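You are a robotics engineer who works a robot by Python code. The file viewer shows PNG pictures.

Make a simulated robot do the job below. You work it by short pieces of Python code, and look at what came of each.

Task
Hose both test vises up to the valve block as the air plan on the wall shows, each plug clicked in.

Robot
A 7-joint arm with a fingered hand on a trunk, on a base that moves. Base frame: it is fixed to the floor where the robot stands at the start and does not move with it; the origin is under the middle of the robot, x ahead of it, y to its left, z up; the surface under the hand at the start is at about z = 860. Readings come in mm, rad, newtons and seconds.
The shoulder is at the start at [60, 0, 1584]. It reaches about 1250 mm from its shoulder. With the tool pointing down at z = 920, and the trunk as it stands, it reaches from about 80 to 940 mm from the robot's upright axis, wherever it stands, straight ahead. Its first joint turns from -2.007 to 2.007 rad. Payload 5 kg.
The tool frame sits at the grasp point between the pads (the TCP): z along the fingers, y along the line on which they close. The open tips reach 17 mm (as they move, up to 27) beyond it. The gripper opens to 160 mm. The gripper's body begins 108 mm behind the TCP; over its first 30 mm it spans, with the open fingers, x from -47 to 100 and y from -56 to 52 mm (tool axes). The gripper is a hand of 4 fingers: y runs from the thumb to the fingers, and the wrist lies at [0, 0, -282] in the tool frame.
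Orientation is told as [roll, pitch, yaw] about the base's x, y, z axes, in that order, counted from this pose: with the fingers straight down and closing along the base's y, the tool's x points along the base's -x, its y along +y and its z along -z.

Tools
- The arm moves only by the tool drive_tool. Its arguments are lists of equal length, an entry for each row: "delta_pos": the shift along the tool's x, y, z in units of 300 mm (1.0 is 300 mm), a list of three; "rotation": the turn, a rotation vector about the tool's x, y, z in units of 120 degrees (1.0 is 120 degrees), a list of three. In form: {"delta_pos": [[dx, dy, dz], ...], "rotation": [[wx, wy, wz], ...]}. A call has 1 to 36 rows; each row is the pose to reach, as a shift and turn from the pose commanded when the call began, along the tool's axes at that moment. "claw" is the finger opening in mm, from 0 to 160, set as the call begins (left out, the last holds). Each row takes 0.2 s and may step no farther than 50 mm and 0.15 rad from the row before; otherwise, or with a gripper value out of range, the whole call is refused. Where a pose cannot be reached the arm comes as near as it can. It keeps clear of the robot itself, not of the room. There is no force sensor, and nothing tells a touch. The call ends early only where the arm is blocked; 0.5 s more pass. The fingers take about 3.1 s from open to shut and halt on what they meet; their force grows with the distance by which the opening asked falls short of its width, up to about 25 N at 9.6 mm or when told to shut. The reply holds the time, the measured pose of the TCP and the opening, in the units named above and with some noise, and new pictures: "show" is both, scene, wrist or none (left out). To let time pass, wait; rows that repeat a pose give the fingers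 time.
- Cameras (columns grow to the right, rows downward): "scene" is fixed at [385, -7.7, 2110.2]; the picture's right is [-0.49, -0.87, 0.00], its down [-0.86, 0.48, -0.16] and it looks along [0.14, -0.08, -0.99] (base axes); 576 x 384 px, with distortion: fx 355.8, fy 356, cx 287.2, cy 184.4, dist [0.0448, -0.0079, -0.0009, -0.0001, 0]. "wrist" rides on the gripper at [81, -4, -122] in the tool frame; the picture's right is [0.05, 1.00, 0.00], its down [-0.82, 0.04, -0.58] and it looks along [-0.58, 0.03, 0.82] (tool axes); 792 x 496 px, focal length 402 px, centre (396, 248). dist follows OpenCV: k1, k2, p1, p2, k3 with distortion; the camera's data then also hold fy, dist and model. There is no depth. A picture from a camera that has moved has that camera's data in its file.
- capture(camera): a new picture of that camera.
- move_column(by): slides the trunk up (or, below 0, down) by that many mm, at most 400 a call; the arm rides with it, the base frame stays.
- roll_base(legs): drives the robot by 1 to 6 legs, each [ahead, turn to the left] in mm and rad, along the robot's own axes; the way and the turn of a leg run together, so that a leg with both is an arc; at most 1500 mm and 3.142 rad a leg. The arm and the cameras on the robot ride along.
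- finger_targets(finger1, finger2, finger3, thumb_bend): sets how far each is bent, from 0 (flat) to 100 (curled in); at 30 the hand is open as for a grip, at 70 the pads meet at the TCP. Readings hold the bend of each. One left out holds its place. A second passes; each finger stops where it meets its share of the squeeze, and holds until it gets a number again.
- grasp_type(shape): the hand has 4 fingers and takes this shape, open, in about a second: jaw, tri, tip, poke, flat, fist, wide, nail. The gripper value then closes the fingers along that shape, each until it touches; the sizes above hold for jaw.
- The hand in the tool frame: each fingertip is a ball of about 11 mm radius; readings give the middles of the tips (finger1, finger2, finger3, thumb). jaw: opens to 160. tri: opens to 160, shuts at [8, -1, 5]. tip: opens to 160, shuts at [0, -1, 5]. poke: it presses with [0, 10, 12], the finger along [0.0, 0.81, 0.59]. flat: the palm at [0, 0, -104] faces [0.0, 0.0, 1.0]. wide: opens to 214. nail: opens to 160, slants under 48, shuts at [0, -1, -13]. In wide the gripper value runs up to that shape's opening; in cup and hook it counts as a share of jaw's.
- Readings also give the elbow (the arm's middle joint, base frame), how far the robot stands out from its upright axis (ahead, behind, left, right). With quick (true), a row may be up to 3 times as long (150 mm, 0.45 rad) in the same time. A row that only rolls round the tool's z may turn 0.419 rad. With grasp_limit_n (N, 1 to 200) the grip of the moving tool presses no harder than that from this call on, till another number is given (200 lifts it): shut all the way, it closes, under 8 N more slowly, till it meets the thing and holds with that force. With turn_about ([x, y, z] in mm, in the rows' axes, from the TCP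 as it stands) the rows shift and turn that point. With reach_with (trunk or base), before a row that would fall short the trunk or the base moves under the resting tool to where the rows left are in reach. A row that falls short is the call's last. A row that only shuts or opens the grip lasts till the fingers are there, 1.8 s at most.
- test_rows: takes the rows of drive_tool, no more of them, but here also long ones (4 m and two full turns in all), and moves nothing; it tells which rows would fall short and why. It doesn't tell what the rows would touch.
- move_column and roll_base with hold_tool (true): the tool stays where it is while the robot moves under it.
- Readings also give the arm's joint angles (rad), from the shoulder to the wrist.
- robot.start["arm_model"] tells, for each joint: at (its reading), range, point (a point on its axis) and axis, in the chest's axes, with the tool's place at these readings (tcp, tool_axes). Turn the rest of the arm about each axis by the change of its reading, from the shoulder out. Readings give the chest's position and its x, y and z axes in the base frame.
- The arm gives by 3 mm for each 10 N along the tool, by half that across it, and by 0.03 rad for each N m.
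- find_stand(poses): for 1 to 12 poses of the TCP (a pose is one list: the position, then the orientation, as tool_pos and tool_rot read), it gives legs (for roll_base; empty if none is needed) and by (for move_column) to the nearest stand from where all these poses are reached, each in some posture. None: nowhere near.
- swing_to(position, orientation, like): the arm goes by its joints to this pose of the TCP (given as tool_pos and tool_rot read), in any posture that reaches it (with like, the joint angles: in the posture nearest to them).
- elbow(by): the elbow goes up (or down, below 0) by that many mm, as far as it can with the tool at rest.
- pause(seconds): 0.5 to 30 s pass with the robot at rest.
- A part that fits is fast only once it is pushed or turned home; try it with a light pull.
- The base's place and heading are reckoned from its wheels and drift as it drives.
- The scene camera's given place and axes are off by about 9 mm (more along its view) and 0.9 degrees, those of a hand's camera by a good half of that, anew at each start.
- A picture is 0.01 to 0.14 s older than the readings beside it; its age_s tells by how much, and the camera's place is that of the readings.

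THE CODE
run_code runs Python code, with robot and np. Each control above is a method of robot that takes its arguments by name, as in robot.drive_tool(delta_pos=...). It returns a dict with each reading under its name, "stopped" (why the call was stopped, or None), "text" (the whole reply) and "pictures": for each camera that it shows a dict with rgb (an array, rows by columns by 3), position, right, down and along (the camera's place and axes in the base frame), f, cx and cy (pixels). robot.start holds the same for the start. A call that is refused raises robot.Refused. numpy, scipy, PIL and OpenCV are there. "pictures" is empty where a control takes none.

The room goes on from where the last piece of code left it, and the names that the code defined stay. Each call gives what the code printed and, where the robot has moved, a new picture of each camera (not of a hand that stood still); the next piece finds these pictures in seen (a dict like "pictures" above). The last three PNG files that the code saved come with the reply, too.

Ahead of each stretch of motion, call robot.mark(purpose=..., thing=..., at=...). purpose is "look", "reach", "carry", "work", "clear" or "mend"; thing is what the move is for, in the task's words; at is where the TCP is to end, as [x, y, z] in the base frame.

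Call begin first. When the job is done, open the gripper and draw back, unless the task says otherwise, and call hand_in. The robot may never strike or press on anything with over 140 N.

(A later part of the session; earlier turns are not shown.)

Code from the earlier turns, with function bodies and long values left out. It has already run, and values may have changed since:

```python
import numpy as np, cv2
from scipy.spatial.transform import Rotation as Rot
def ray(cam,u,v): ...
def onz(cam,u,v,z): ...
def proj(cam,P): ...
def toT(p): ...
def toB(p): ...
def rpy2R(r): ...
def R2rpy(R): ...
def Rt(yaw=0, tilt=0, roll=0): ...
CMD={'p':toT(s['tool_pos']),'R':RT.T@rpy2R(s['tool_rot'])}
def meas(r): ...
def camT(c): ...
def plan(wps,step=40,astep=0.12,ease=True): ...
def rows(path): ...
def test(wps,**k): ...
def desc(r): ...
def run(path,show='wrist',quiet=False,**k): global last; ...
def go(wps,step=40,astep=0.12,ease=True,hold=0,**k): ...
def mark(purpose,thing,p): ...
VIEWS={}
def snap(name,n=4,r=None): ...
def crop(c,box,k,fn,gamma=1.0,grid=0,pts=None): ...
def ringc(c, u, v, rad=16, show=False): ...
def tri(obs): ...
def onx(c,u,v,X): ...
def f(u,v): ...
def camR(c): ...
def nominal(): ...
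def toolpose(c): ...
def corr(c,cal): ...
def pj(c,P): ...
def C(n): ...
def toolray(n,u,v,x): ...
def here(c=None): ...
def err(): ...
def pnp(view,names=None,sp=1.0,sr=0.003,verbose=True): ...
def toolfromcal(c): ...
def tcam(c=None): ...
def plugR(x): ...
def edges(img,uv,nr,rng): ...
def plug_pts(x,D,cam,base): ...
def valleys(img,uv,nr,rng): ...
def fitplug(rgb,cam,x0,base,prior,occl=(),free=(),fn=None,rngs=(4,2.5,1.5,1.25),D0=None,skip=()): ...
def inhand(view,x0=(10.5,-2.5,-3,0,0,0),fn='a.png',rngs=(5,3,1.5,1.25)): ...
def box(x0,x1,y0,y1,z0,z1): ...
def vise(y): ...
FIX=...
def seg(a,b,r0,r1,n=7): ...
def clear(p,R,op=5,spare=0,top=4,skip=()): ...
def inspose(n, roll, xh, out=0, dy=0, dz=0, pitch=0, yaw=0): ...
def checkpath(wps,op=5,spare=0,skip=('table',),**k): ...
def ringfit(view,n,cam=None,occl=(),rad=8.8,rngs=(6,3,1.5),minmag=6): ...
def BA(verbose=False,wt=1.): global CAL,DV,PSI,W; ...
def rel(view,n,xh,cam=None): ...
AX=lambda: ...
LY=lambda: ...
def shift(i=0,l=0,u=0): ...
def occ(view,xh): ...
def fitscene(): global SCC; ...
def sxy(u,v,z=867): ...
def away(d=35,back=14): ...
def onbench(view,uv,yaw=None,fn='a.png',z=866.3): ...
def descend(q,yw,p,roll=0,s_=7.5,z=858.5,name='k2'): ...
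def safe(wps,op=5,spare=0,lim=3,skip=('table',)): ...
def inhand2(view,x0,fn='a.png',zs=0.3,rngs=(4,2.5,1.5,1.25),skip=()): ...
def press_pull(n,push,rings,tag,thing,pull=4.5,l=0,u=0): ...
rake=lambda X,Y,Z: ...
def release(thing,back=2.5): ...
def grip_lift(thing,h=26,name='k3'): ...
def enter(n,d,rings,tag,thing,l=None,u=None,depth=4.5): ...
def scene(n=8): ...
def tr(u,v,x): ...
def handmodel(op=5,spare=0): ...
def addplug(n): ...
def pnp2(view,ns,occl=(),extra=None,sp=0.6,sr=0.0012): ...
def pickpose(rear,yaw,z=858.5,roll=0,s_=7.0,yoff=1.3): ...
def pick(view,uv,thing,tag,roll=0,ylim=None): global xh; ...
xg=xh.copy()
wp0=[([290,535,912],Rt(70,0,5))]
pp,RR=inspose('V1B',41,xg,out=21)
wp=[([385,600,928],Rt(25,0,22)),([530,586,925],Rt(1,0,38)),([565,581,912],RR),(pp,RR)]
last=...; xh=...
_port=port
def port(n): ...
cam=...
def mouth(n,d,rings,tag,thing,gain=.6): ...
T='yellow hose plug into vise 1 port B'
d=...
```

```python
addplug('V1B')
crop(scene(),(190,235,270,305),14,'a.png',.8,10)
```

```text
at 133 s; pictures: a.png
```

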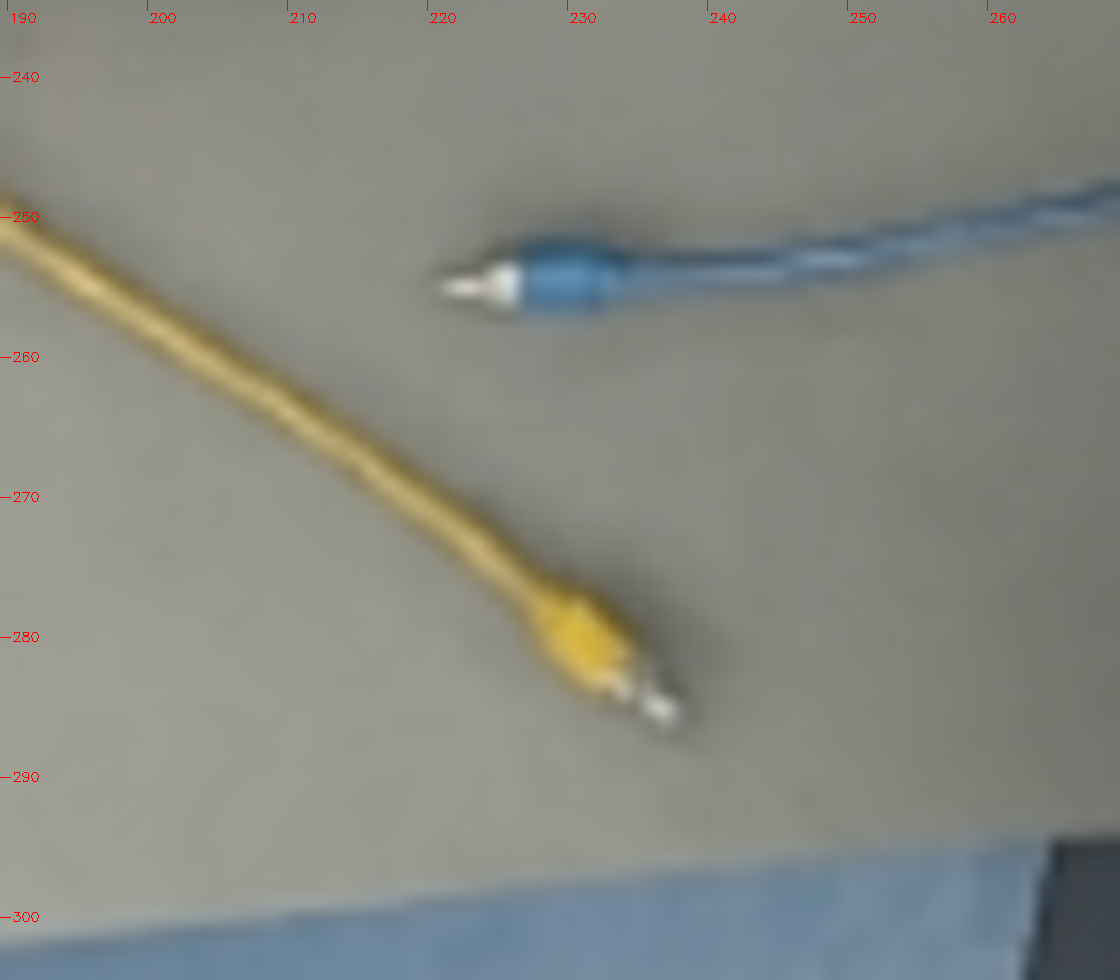

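```python
q=sxy(229.4,279); a_,b_=sxy(224,274.2),sxy(237.3,285.7); yw=np.degrees(np.arctan2(*(b_-a_)[1::-1])); print(q,yw)
hp,hR=pickpose(q,yw,z=884); print([(hp+hR@np.array(t)).round(0) for t in([30,124,-15],[-30,124,-15],[0,48,-19])],[sxy(u,v,863).round(0) for u,v in[(245,253.3),(255,251.3),(265,249)]])
wp=[away(32,22),([470,520,975],Rt(-35,0,24)),([320,400,955],Rt(-105,0,5)),(hp+[8,8,26],Rt(yw+4,0,0)),(hp,hR)]
if safe(wp,op=22,lim=1):
    release('yellow hose plug in vise 1 port B'); snap('a7')
    mark('reach','yellow hose for vise 1, second plug',hp)
    r=go(wp,claw=28,step=38,astep=.13,grasp_limit_n=200); print(r['fingertips'],r['bend']); c=snap('b1'); crop(c,(280,130,520,320),5,'b.png',.6,10)
```

```text
[254.82070656 358.31932447 867.        ] -134.08105370130403
[array([361., 288., 899.]), array([319., 245., 899.]), array([285., 319., 903.])] [array([335., 301., 863.]), array([339., 266., 863.]), array([344., 231., 863.])]
clearance [(8.5, ('f2', 'plugV1B')), (8.7, ('f3', 'V1jaw2')), (10.1, ('thumb', 'plugV1B')), (11.1, ('f2', 'hoseV1B'))] every row is in reach
t 133.7 pos [589.8 581.  903. ] err [-1.2  0.1  0.4] rot err [-0.22 -0.06  0.18] open 17.2 stopped None q [0.284, 1.712, 0.665, 1.326, 0.527, 0.108, -2.087]
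nail [[29.8, 122.1, -12.0], [0.1, 20.4, -12.6], [-30.1, 122.6, -13.1], [-0.4, -23.8, -12.5]] [3.0, 71.0, 4.0, 55.0]
t 138.6 pos [251.5 352.9 885.9] err [0.6 0.5 1.9] rot err [-0.08  0.16 -0.18] open 26.1 stopped None q [0.414, 1.874, 0.775, 2.077, 0.846, -1.1, 0.021]
[[30.3, 125.6, -15.4], [0.0, 24.2, -10.4], [-30.0, 125.4, -14.9], [-0.1, -27.5, -13.6]] [2.0, 68.0, 1.0, 53.0]
at 139 s; pictures: scene, wrist, b.png
```

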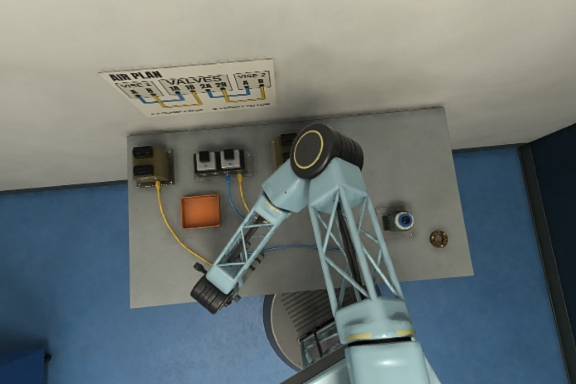

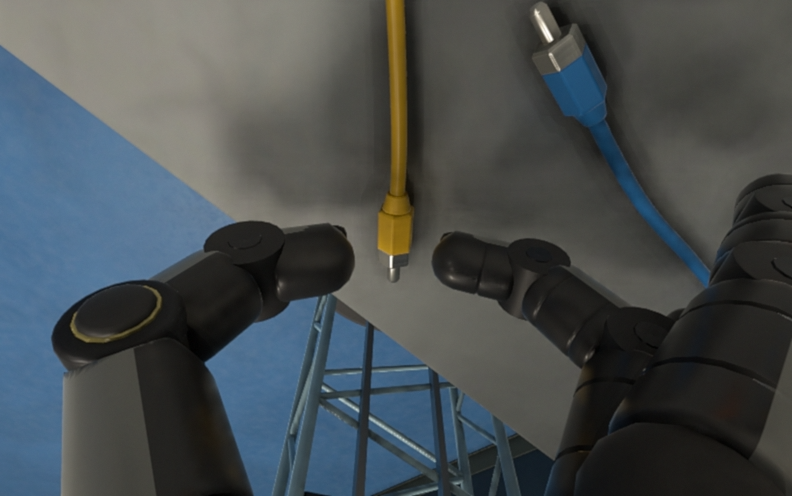

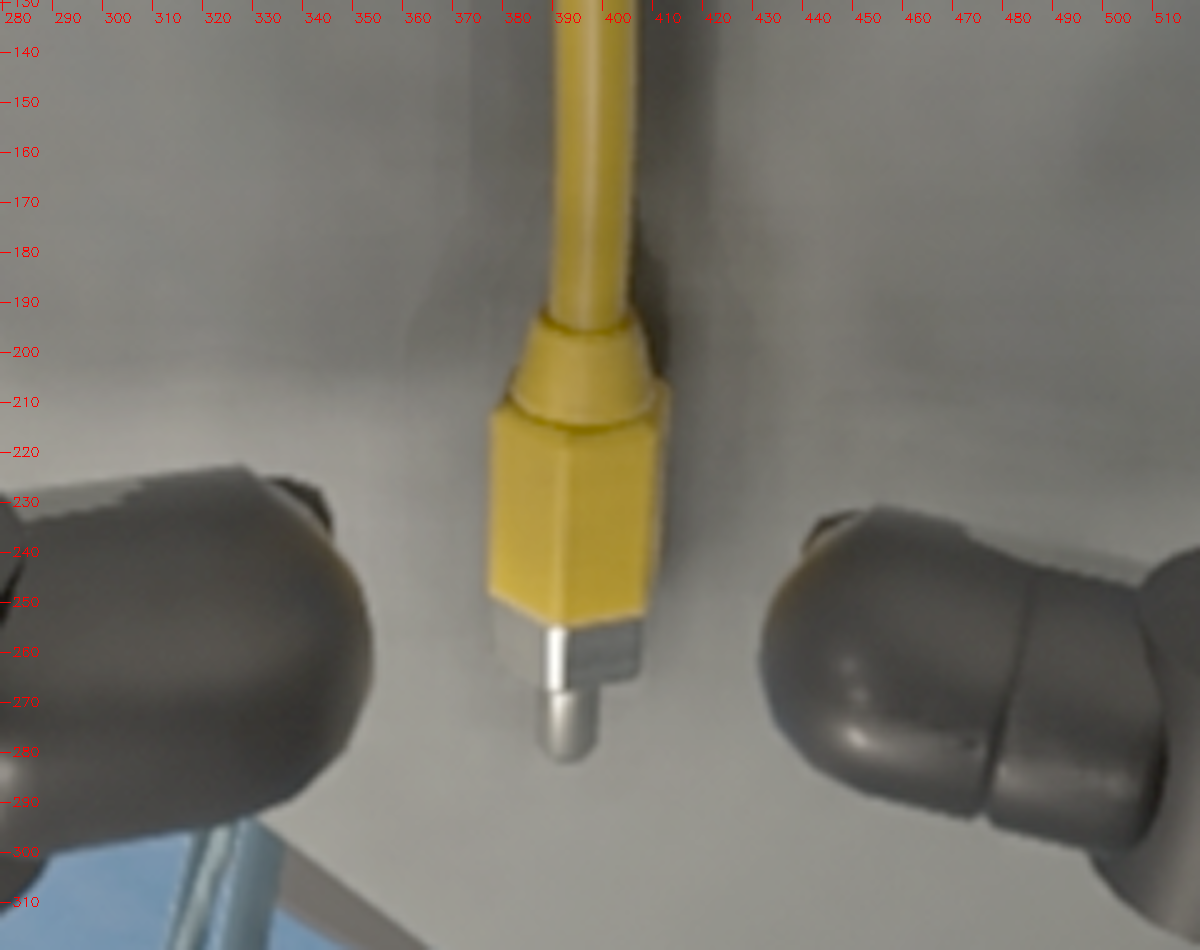

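```python
def onbench(view,uv,yaw=None,fn='a.png',z=866.3,roll0=0):
    c=C(view); p,R=toolpose(VIEWS[view]); q=onz(c,*uv,z)
    y0=np.degrees(np.arctan2(-R[1,0],-R[0,0])) if yaw is None else yaw
    tp=pj(c,p+VIEWS[view]['tips']@R.T)
    x,D,sd=fitplug(c['rgb'],c,[*q,roll0,0,0],Rot.from_euler('z',y0,degrees=True).as_matrix(),np.array([6,6,1.5,12,2,8]),occl=[(*tp[1],33),(*tp[3],38)],fn=fn,rngs=(5,3,1.5,1.25))
    print('plug rear',x[:3].round(1),'roll,pitch',x[3:5].round(1),'yaw',round(y0+x[5],1),'tool',p.round(1),'tool-cmd',(p-CMD['p']).round(1),'in tool',(R.T@(x[:3]-p)).round(1))
    return x[:3],y0+x[5],p
q,yw,p=onbench('b1',(396,209),fn=None,z=867.5,roll0=-19)
mark('reach','yellow hose for vise 1, second plug',pickpose(q,yw)[0])
r=descend(q,yw,p,name='b2d',z=858); x2=inhand('b2d',(8,-1.3,-9,-19,0,0),fn='b.png')
if 5.5<x2[0]<11.5 and abs(x2[1]+1.3)<3 and x2[2]<-6.3:
    r=grip_lift('yellow hose for vise 1, second plug',name='b2l'); crop(VIEWS['b2l'],(320,195,460,325),8,'a.png',.6,10)
```

```text
plug rear [253.7 354.7 866.1] roll,pitch [-20.8  -2.1] yaw -134.1 tool [249.9 353.1 885.8] tool-cmd [-1.   0.7  1.8] in tool [ 3.8  1.7 19.7]
clear [(108.0, 'f1', 'tray'), (131.6, 'cam', 'tray'), (146.4, 'f2', 'tray'), (146.7, 'palm', 'tray')]
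t 139.7 pos [250.7 347.9 857.9] err [ 0.3  0.2 -0.1] rot err [-0.08  0.16 -0.01] open 26.2 stopped None q [0.387, 1.883, 0.731, 2.037, 0.824, -1.049, 0.044]
b2d rear [ 8.02 -1.3  -9.  ] roll,pitch,yaw [-17.7  -0.2  -0.1] sd [0. 0. 0. 0. 0. 0.] tip [-31.68  -1.37  -9.16]
t 141.6 pos [251.8 347.6 861.9] err [ 1.4 -0.1  3.9] rot err [-0.72 -0.66 -0.12] open 9.4 stopped None q [0.38, 1.881, 0.735, 2.037, 0.827, -1.07, 0.049]
[[29.5, 113.3, -6.2], [-0.2, 13.8, -11.9], [-30.3, 114.2, -6.5], [0.5, -17.9, -15.2]] [12.0, 73.0, 10.0, 58.0]
t 143.0 pos [251.4 348.4 884.6] err [1.  0.7 0.6] rot err [-0.04 -0.04 -0.07] open 9.1 stopped None q [0.389, 1.847, 0.75, 2.086, 0.845, -1.07, 0.058]
[[30.1, 95.0, 3.7], [-0.2, 13.8, -11.9], [-31.0, 107.4, -0.8], [-0.2, -18.2, -14.1]] [27.0, 73.0, 15.0, 58.0]
at 143 s; pictures: scene, wrist, b.png, a.png
```

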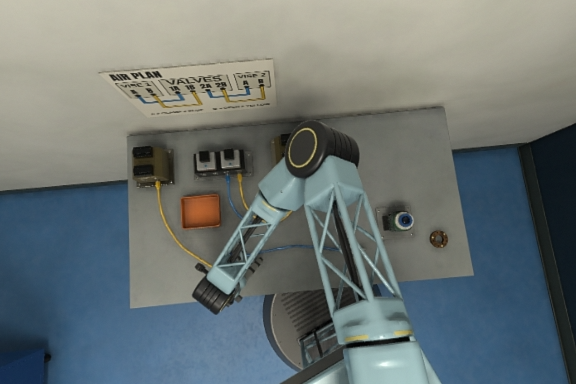

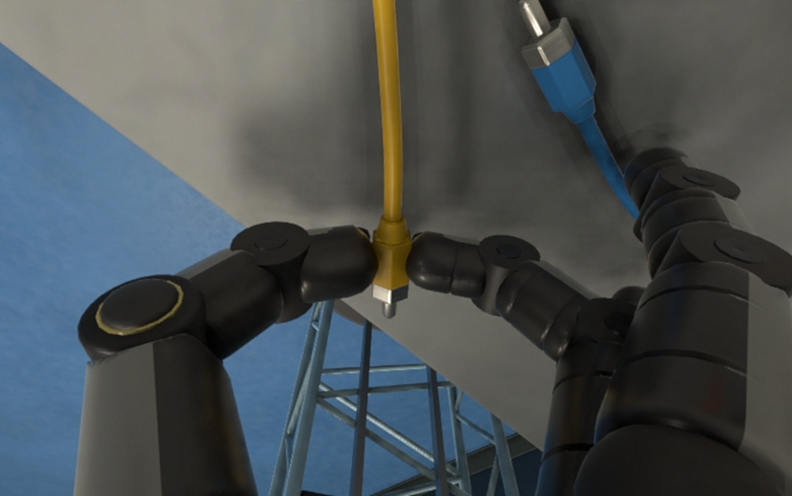

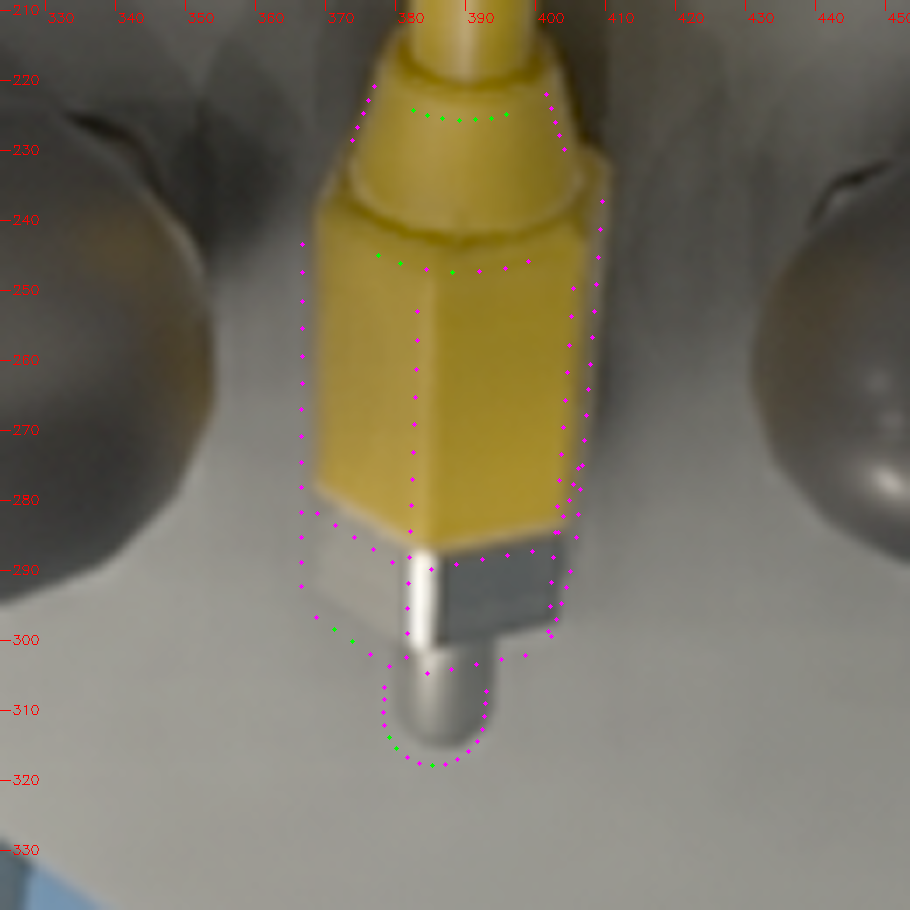

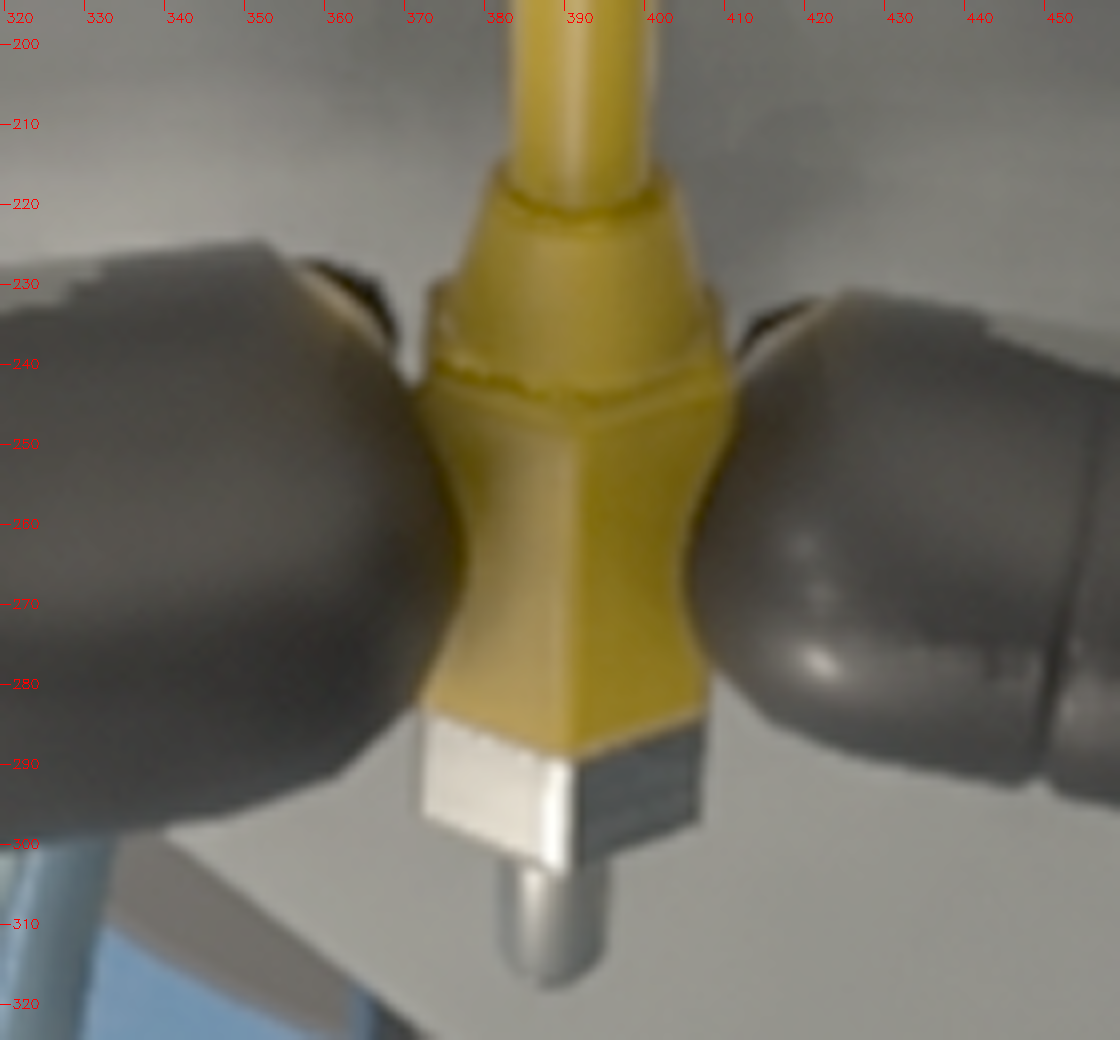

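```python
import inspect
FROZ={'vis':None}
def plug_pts(x,D,cam,base):
    R=base@plugR(x); o=np.array(x[:3]); out=[]; a=D['a']; cl=R.T@(cam['position']-o); ex=np.array([1.,0,0])
    V=[np.array([0,a*np.cos(k*np.pi/3),a*np.sin(k*np.pi/3)]) for k in range(7)]; N=[np.array([0,np.cos((k+.5)*np.pi/3),np.sin((k+.5)*np.pi/3)]) for k in range(6)]
    if FROZ['vis'] is None: FROZ['vis']=[(cl-V[k])@N[k]>0.12*np.linalg.norm(cl) for k in range(6)]
    vis=FROZ['vis']
    for k in range(6):
        if vis[k] or vis[k-1]:
            for t in np.linspace(1.5,D['ls']-1.5,14): out.append((V[k]+ex*t,ex,'ridge' if vis[k] and vis[k-1] else 'sil'))
        if vis[k]:
            for t in np.linspace(.15,.85,5):
                q=V[k]*(1-t)+V[k+1]*t; tg=V[k+1]-V[k]; out+=[(q+ex*D['lb'],tg,'bm'),(q+ex*D['ls'],tg,'sh')]
    cr=cl*[0,1,1]; cr/=np.linalg.norm(cr); sd=np.cross(ex,cr); cen=ex*(D['ln']-D['rn']); vd=cl-cen; vd/=np.linalg.norm(vd); up=np.cross(vd,sd); up*=np.sign(up[0])
    for an in np.radians(np.linspace(-90,90,13)): out.append((cen+D['rn']*(np.cos(an)*up+np.sin(an)*sd),-np.sin(an)*up+np.cos(an)*sd,'tip'))
    for sg in(-1,1):
        for t in (1,2): out.append((cen-ex*t+sg*sd*D['rn'],ex,'nose'))
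        for t in np.linspace(.45,.9,5): out.append((-ex*D['lc']*t+sg*sd*(D['rb']*(1-t)+D['rc']*t),-ex*D['lc']+sg*sd*(D['rc']-D['rb']),'cone'))
    a0=np.arctan2(cl[2],cl[1])
    for s_,rad in((-D['lc'],D['rc2']),(0,D['rb2'])):
        for an in a0+np.radians(np.linspace(-35,35,7)): out.append((np.array([s_,rad*np.cos(an),rad*np.sin(an)]),np.array([0,-np.sin(an),np.cos(an)]),'dark'))
    return np.array([o+R@p for p,_,_ in out]),np.array([R@t for _,t,_ in out]),[g for _,_,g in out]
_fit=fitplug
def fitplug(*a,**k):
    FROZ['vis']=None; return _fit(*a,**k)
xh=inhand('b2l',(8.3,-0.5,-7,-30,-2,0),fn='b.png')
wp0=[([262,335,915],Rt(-115,0,0))]
mark('carry','yellow hose plug to valve port 1B',wp0[0][0])
r=go(wp0,step=15,astep=.08,claw=0,grasp_limit_n=25); print(r['fingertips']); snap('b3'); xh=inhand('b3',xh)
```

```text
b2l rear [ 7.76 -0.35 -6.93] roll,pitch,yaw [-32.3  -3.2   0.4] sd [0.79 0.1  1.06 0.75 0.61 0.2 ] tip [-31.88  -0.07  -9.12]
t 144.8 pos [262.  336.8 915.2] err [-0.   1.8  0.2] rot err [-0.05 -0.1  -0.12] open 7.9 stopped None q [0.34, 1.719, 0.709, 2.145, 0.88, -0.99, -0.194]
[[30.1, 95.0, 3.7], [0.4, 13.1, -12.2], [-30.3, 101.4, 2.2], [0.1, -16.9, -14.0]]
b3 rear [ 8.17 -0.24 -7.88] roll,pitch,yaw [-33.1  -3.1   0.2] sd [0.67 0.1  0.9  0.73 0.56 0.19] tip [-31.47  -0.12 -10.02]
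at 145 s; pictures: scene, wrist, b.png, a.png
```

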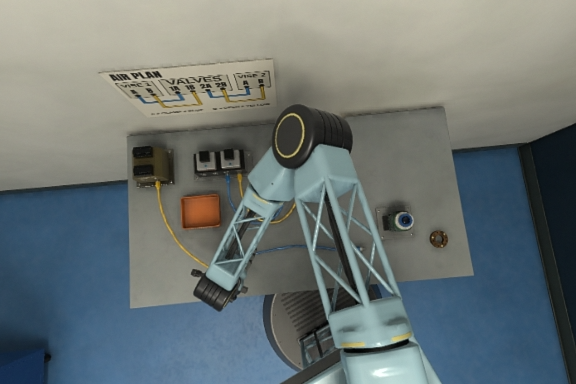

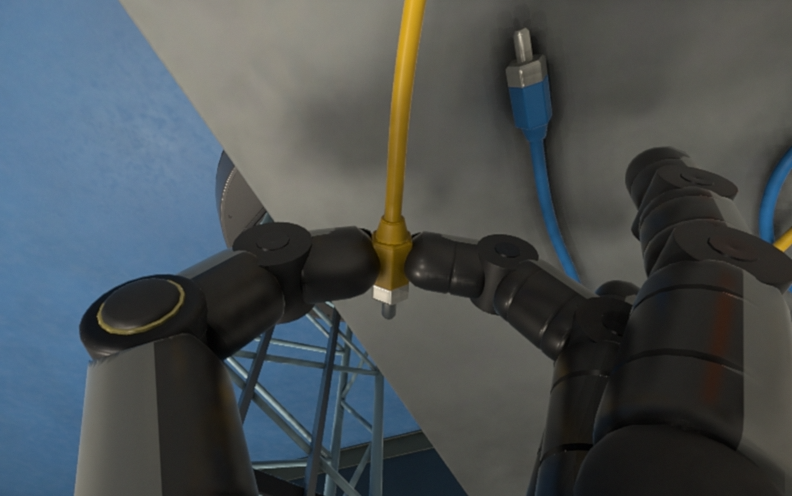

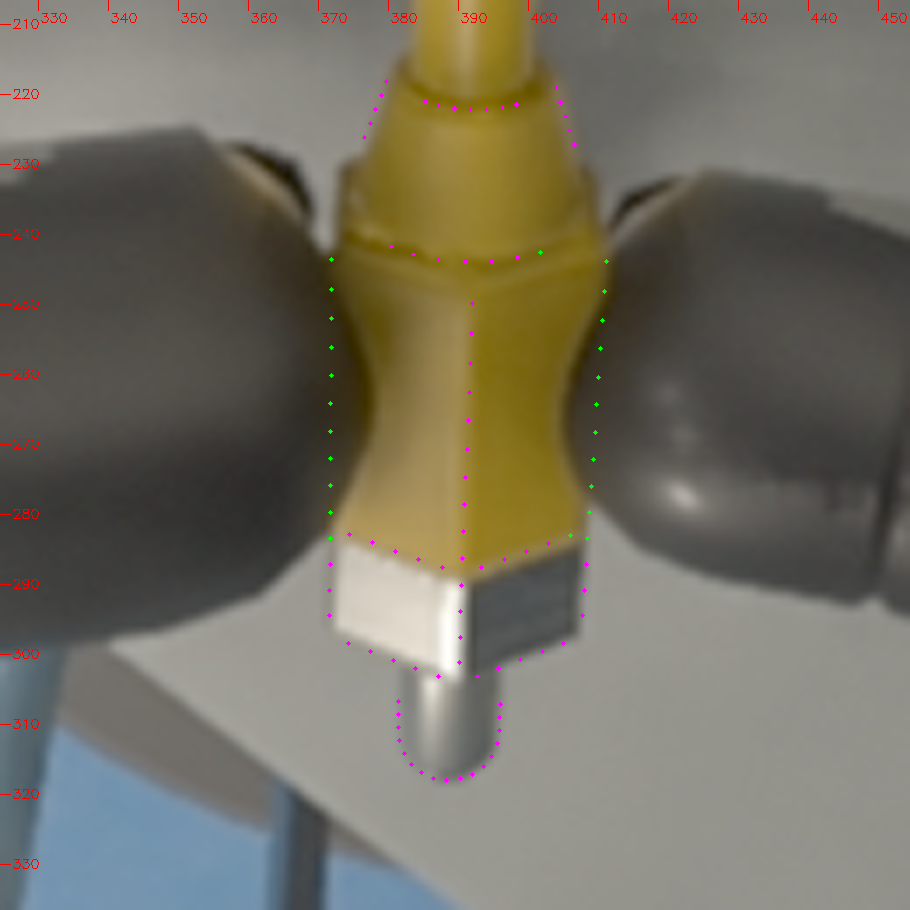

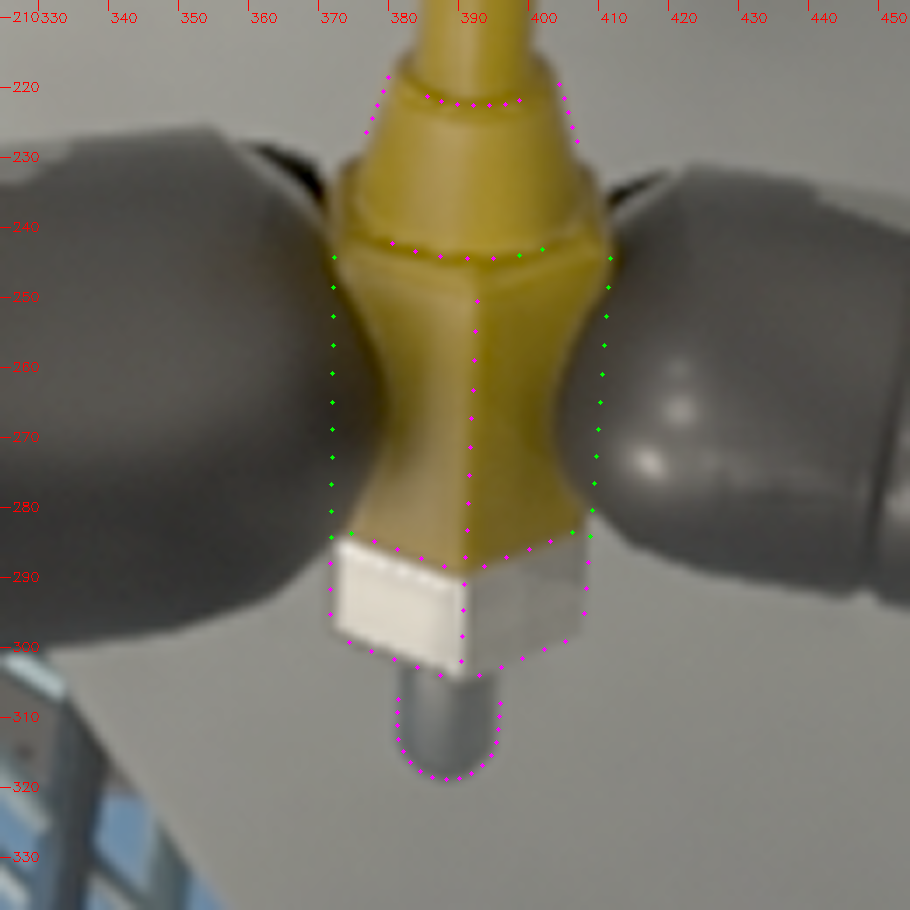

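```python
import inspect
sc=scene()
print(type(sc))
c=snap('y1b_chk')
crop(c,(0,0,792,496),2,'a.png',.7)
x=inhand('y1b_chk',xh)
for roll in [5,0,-3,-5,-8,-10,-15]:
    p,R=inspose('1B',roll,xh,out=0)
    print(roll,p.round(1),clear(p,R,5,0,top=5), clear(p,R,20,0,top=3))
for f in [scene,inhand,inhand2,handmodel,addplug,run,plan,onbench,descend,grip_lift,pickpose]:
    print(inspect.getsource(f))
print(FIX)
```

```text
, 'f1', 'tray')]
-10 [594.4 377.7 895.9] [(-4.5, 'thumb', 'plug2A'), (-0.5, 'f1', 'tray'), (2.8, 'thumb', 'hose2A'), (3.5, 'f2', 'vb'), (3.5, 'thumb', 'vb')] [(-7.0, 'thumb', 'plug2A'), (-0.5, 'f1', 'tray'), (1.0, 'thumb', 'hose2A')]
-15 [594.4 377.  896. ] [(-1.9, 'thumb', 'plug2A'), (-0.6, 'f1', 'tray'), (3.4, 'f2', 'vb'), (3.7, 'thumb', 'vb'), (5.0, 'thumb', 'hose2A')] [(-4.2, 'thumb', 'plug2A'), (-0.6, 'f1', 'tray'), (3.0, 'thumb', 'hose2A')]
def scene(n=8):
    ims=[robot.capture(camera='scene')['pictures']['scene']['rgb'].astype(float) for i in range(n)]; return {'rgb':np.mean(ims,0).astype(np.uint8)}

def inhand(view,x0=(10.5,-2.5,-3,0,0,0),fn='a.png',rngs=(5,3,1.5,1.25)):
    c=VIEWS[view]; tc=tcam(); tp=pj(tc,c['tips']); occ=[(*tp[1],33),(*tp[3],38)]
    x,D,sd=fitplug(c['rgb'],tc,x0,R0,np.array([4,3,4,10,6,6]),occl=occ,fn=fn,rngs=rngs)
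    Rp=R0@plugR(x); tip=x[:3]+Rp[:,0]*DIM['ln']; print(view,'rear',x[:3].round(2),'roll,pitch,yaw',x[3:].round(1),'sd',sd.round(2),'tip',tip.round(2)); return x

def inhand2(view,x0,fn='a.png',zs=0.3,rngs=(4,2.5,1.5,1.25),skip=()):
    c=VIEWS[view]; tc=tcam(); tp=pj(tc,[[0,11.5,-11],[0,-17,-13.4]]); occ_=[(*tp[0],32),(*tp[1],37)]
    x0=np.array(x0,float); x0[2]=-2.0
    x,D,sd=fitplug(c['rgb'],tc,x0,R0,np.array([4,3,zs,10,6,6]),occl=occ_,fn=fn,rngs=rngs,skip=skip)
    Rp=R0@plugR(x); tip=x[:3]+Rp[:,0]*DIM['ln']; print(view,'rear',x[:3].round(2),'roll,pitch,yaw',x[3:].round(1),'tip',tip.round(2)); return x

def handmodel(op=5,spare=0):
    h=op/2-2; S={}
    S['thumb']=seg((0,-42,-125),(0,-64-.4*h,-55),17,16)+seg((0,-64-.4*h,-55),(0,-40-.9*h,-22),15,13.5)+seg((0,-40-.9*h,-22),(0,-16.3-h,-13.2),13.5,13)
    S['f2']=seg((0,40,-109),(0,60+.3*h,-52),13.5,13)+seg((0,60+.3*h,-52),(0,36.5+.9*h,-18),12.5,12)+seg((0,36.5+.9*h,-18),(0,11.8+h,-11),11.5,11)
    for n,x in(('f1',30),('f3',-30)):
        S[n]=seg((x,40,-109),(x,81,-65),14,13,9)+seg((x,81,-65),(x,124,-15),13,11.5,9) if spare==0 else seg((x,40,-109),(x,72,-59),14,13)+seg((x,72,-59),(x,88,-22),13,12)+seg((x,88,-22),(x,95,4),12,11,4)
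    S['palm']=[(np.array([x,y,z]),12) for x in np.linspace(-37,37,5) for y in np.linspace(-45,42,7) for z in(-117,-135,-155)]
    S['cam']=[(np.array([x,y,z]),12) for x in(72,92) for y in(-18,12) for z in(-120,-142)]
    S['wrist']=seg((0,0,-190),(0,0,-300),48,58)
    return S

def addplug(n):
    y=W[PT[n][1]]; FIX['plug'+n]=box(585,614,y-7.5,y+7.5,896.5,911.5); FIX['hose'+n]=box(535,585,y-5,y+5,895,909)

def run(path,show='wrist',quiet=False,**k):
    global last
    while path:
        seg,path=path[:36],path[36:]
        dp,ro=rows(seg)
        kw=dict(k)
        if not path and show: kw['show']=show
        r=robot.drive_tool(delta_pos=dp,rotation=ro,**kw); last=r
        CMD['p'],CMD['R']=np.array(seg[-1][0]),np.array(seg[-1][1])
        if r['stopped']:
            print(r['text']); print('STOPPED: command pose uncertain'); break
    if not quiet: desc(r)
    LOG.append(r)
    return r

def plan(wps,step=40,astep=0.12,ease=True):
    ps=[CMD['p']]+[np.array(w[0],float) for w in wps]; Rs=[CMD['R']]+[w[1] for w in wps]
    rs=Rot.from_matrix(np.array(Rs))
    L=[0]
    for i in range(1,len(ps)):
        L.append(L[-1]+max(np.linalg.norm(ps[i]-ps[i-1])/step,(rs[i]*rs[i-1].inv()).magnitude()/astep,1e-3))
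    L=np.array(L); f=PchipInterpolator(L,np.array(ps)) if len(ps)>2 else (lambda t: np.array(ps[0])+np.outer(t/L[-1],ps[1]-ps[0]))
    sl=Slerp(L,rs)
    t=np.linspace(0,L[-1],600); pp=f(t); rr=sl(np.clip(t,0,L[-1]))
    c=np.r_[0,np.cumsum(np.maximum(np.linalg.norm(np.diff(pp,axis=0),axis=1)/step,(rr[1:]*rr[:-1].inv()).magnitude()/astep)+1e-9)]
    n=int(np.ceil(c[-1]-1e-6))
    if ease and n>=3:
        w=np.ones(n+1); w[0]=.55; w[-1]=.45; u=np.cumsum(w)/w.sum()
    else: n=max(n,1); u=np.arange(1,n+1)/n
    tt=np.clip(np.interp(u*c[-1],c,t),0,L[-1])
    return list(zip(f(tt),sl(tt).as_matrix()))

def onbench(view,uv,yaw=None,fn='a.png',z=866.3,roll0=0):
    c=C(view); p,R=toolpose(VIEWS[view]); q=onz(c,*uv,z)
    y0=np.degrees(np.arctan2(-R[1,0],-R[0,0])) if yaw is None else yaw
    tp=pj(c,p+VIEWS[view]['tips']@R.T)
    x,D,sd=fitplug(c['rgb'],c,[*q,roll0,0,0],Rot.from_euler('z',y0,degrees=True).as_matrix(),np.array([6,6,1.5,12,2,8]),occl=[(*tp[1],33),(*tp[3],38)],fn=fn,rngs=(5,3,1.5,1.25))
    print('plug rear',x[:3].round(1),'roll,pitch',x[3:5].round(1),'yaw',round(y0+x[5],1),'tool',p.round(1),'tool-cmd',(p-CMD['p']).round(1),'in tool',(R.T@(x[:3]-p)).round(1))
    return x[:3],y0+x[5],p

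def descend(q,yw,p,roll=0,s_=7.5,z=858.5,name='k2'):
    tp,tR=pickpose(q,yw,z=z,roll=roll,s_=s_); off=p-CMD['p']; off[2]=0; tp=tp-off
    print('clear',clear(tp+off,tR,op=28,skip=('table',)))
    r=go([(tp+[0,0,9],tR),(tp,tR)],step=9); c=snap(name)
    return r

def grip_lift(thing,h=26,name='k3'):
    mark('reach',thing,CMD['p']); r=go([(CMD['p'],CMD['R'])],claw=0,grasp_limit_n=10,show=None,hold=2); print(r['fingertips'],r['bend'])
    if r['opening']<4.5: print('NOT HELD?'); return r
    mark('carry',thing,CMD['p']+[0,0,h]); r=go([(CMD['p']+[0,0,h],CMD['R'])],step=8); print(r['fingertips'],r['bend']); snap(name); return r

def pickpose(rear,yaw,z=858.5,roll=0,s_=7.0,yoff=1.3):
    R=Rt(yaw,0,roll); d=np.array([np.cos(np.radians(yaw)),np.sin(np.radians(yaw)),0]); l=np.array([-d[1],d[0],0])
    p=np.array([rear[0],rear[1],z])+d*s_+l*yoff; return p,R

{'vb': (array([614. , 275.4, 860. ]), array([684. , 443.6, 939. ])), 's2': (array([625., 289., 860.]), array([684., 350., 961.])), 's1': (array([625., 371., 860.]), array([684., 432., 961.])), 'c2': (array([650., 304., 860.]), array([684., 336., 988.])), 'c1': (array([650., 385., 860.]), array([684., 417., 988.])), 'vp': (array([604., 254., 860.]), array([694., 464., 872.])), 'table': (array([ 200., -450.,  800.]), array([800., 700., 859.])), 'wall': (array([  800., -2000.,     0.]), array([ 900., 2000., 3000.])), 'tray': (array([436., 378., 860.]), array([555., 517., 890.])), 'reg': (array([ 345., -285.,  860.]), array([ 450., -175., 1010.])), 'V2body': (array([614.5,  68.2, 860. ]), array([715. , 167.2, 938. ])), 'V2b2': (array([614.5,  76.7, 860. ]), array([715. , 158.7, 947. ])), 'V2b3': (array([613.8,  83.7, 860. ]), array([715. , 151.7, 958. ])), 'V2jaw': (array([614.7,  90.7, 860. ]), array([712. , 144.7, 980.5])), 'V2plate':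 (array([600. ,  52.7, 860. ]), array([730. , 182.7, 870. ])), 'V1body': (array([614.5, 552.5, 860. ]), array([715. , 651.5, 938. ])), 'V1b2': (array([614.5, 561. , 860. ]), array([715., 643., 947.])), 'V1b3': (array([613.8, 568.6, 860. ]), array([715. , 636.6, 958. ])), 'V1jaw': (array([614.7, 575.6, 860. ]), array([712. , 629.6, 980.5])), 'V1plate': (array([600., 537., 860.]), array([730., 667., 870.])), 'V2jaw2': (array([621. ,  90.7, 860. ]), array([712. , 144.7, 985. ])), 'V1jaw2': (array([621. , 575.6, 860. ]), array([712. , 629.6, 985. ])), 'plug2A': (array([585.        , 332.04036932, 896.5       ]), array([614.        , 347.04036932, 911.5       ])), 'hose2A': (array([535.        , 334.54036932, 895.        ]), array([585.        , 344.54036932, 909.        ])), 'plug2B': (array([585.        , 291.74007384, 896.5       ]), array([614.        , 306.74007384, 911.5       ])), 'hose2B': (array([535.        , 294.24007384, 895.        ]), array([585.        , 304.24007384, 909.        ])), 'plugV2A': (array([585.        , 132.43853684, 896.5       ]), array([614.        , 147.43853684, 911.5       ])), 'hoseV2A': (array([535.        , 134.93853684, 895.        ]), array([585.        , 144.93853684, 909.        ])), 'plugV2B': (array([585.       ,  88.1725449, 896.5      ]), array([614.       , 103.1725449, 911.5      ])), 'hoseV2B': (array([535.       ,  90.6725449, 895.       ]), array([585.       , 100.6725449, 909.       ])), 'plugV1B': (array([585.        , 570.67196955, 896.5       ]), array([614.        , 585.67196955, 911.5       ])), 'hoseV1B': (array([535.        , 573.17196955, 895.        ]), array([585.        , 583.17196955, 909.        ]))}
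at 145 s; pictures: a.png
```

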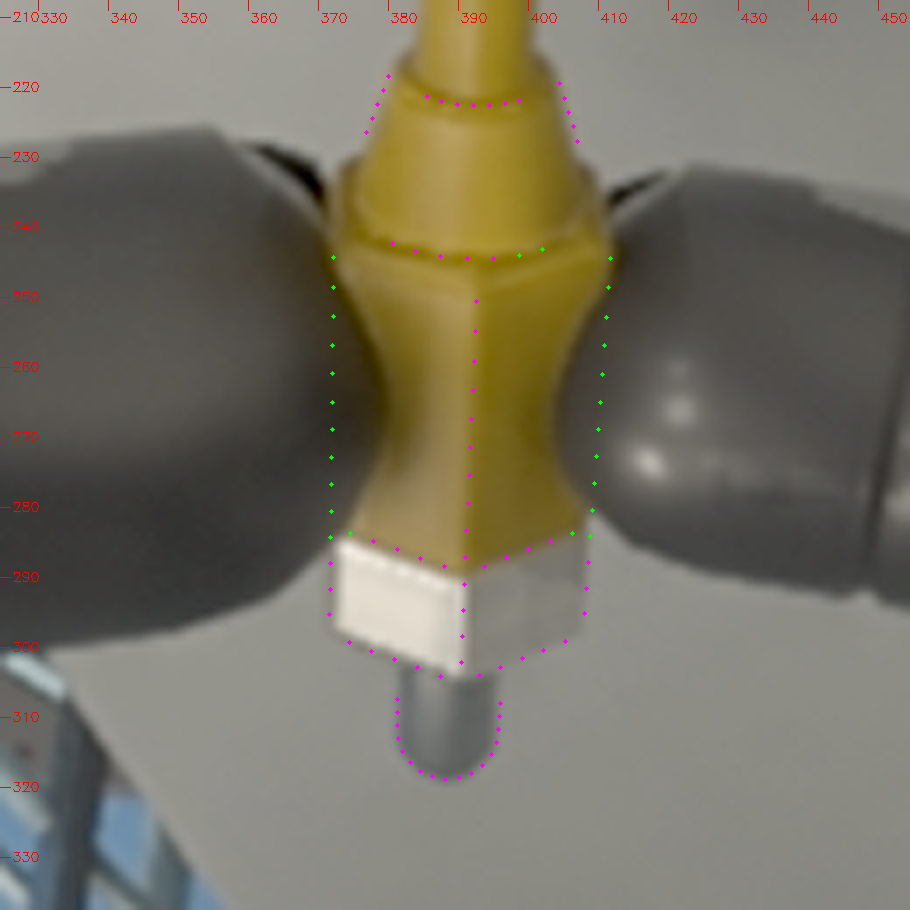

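```python
print(x)
for roll in [5,2,0,-3,-5,-8,-10,-15,-20,-25]:
    p,R=inspose('1B',roll,x,out=0)
    print(roll,p.round(1),clear(p,R,5,0,top=3))
crop(sc,(0,0,576,384),3,'b.png',.8,20)
crop(VIEWS['y1b_chk'],(0,0,792,496),2,'a.png',.7)
print(last['fingertips'],last['bend'])
```

```text
[  8.32114181  -0.23723059  -8.07788022 -33.0554803   -2.97033818   0.15171662]
5 [594.6 379.9 895.7] [(-13.0, 'thumb', 'plug2A'), (-2.1, 'thumb', 'hose2A'), (1.4, 'thumb', 'vb')]
2 [594.6 379.4 895.6] [(-11.3, 'thumb', 'plug2A'), (-1.5, 'thumb', 'hose2A'), (2.4, 'thumb', 'vb')]
0 [594.6 379.1 895.6] [(-10.2, 'thumb', 'plug2A'), (-1.0, 'thumb', 'hose2A'), (2.5, 'thumb', 'vb')]
-3 [594.6 378.7 895.6] [(-8.5, 'thumb', 'plug2A'), (-0.0, 'thumb', 'hose2A'), (2.8, 'thumb', 'vb')]
-5 [594.6 378.4 895.6] [(-7.4, 'thumb', 'plug2A'), (0.7, 'thumb', 'hose2A'), (3.0, 'thumb', 'vb')]
-8 [594.6 377.9 895.7] [(-5.7, 'thumb', 'plug2A'), (0.5, 'f1', 'tray'), (1.9, 'thumb', 'hose2A')]
-10 [594.6 377.6 895.7] [(-4.7, 'thumb', 'plug2A'), (-0.5, 'f1', 'tray'), (2.8, 'thumb', 'hose2A')]
-15 [594.6 376.9 895.8] [(-2.1, 'thumb', 'plug2A'), (-0.5, 'f1', 'tray'), (3.3, 'f2', 'vb')]
-20 [594.6 376.2 896. ] [(-4.2, 'f3', 'table'), (-1.4, 'f1', 'table'), (-0.5, 'f1', 'tray')]
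-25 [594.6 375.5 896.3] [(-11.5, 'f1', 'table'), (-11.5, 'f3', 'table'), (-0.4, 'f1', 'tray')]
[[30.1, 95.0, 3.7], [0.4, 13.1, -12.2], [-30.3, 101.4, 2.2], [0.1, -16.9, -14.0]] [26.0, 73.0, 19.0, 58.0]
at 145 s; pictures: b.png, a.png
```

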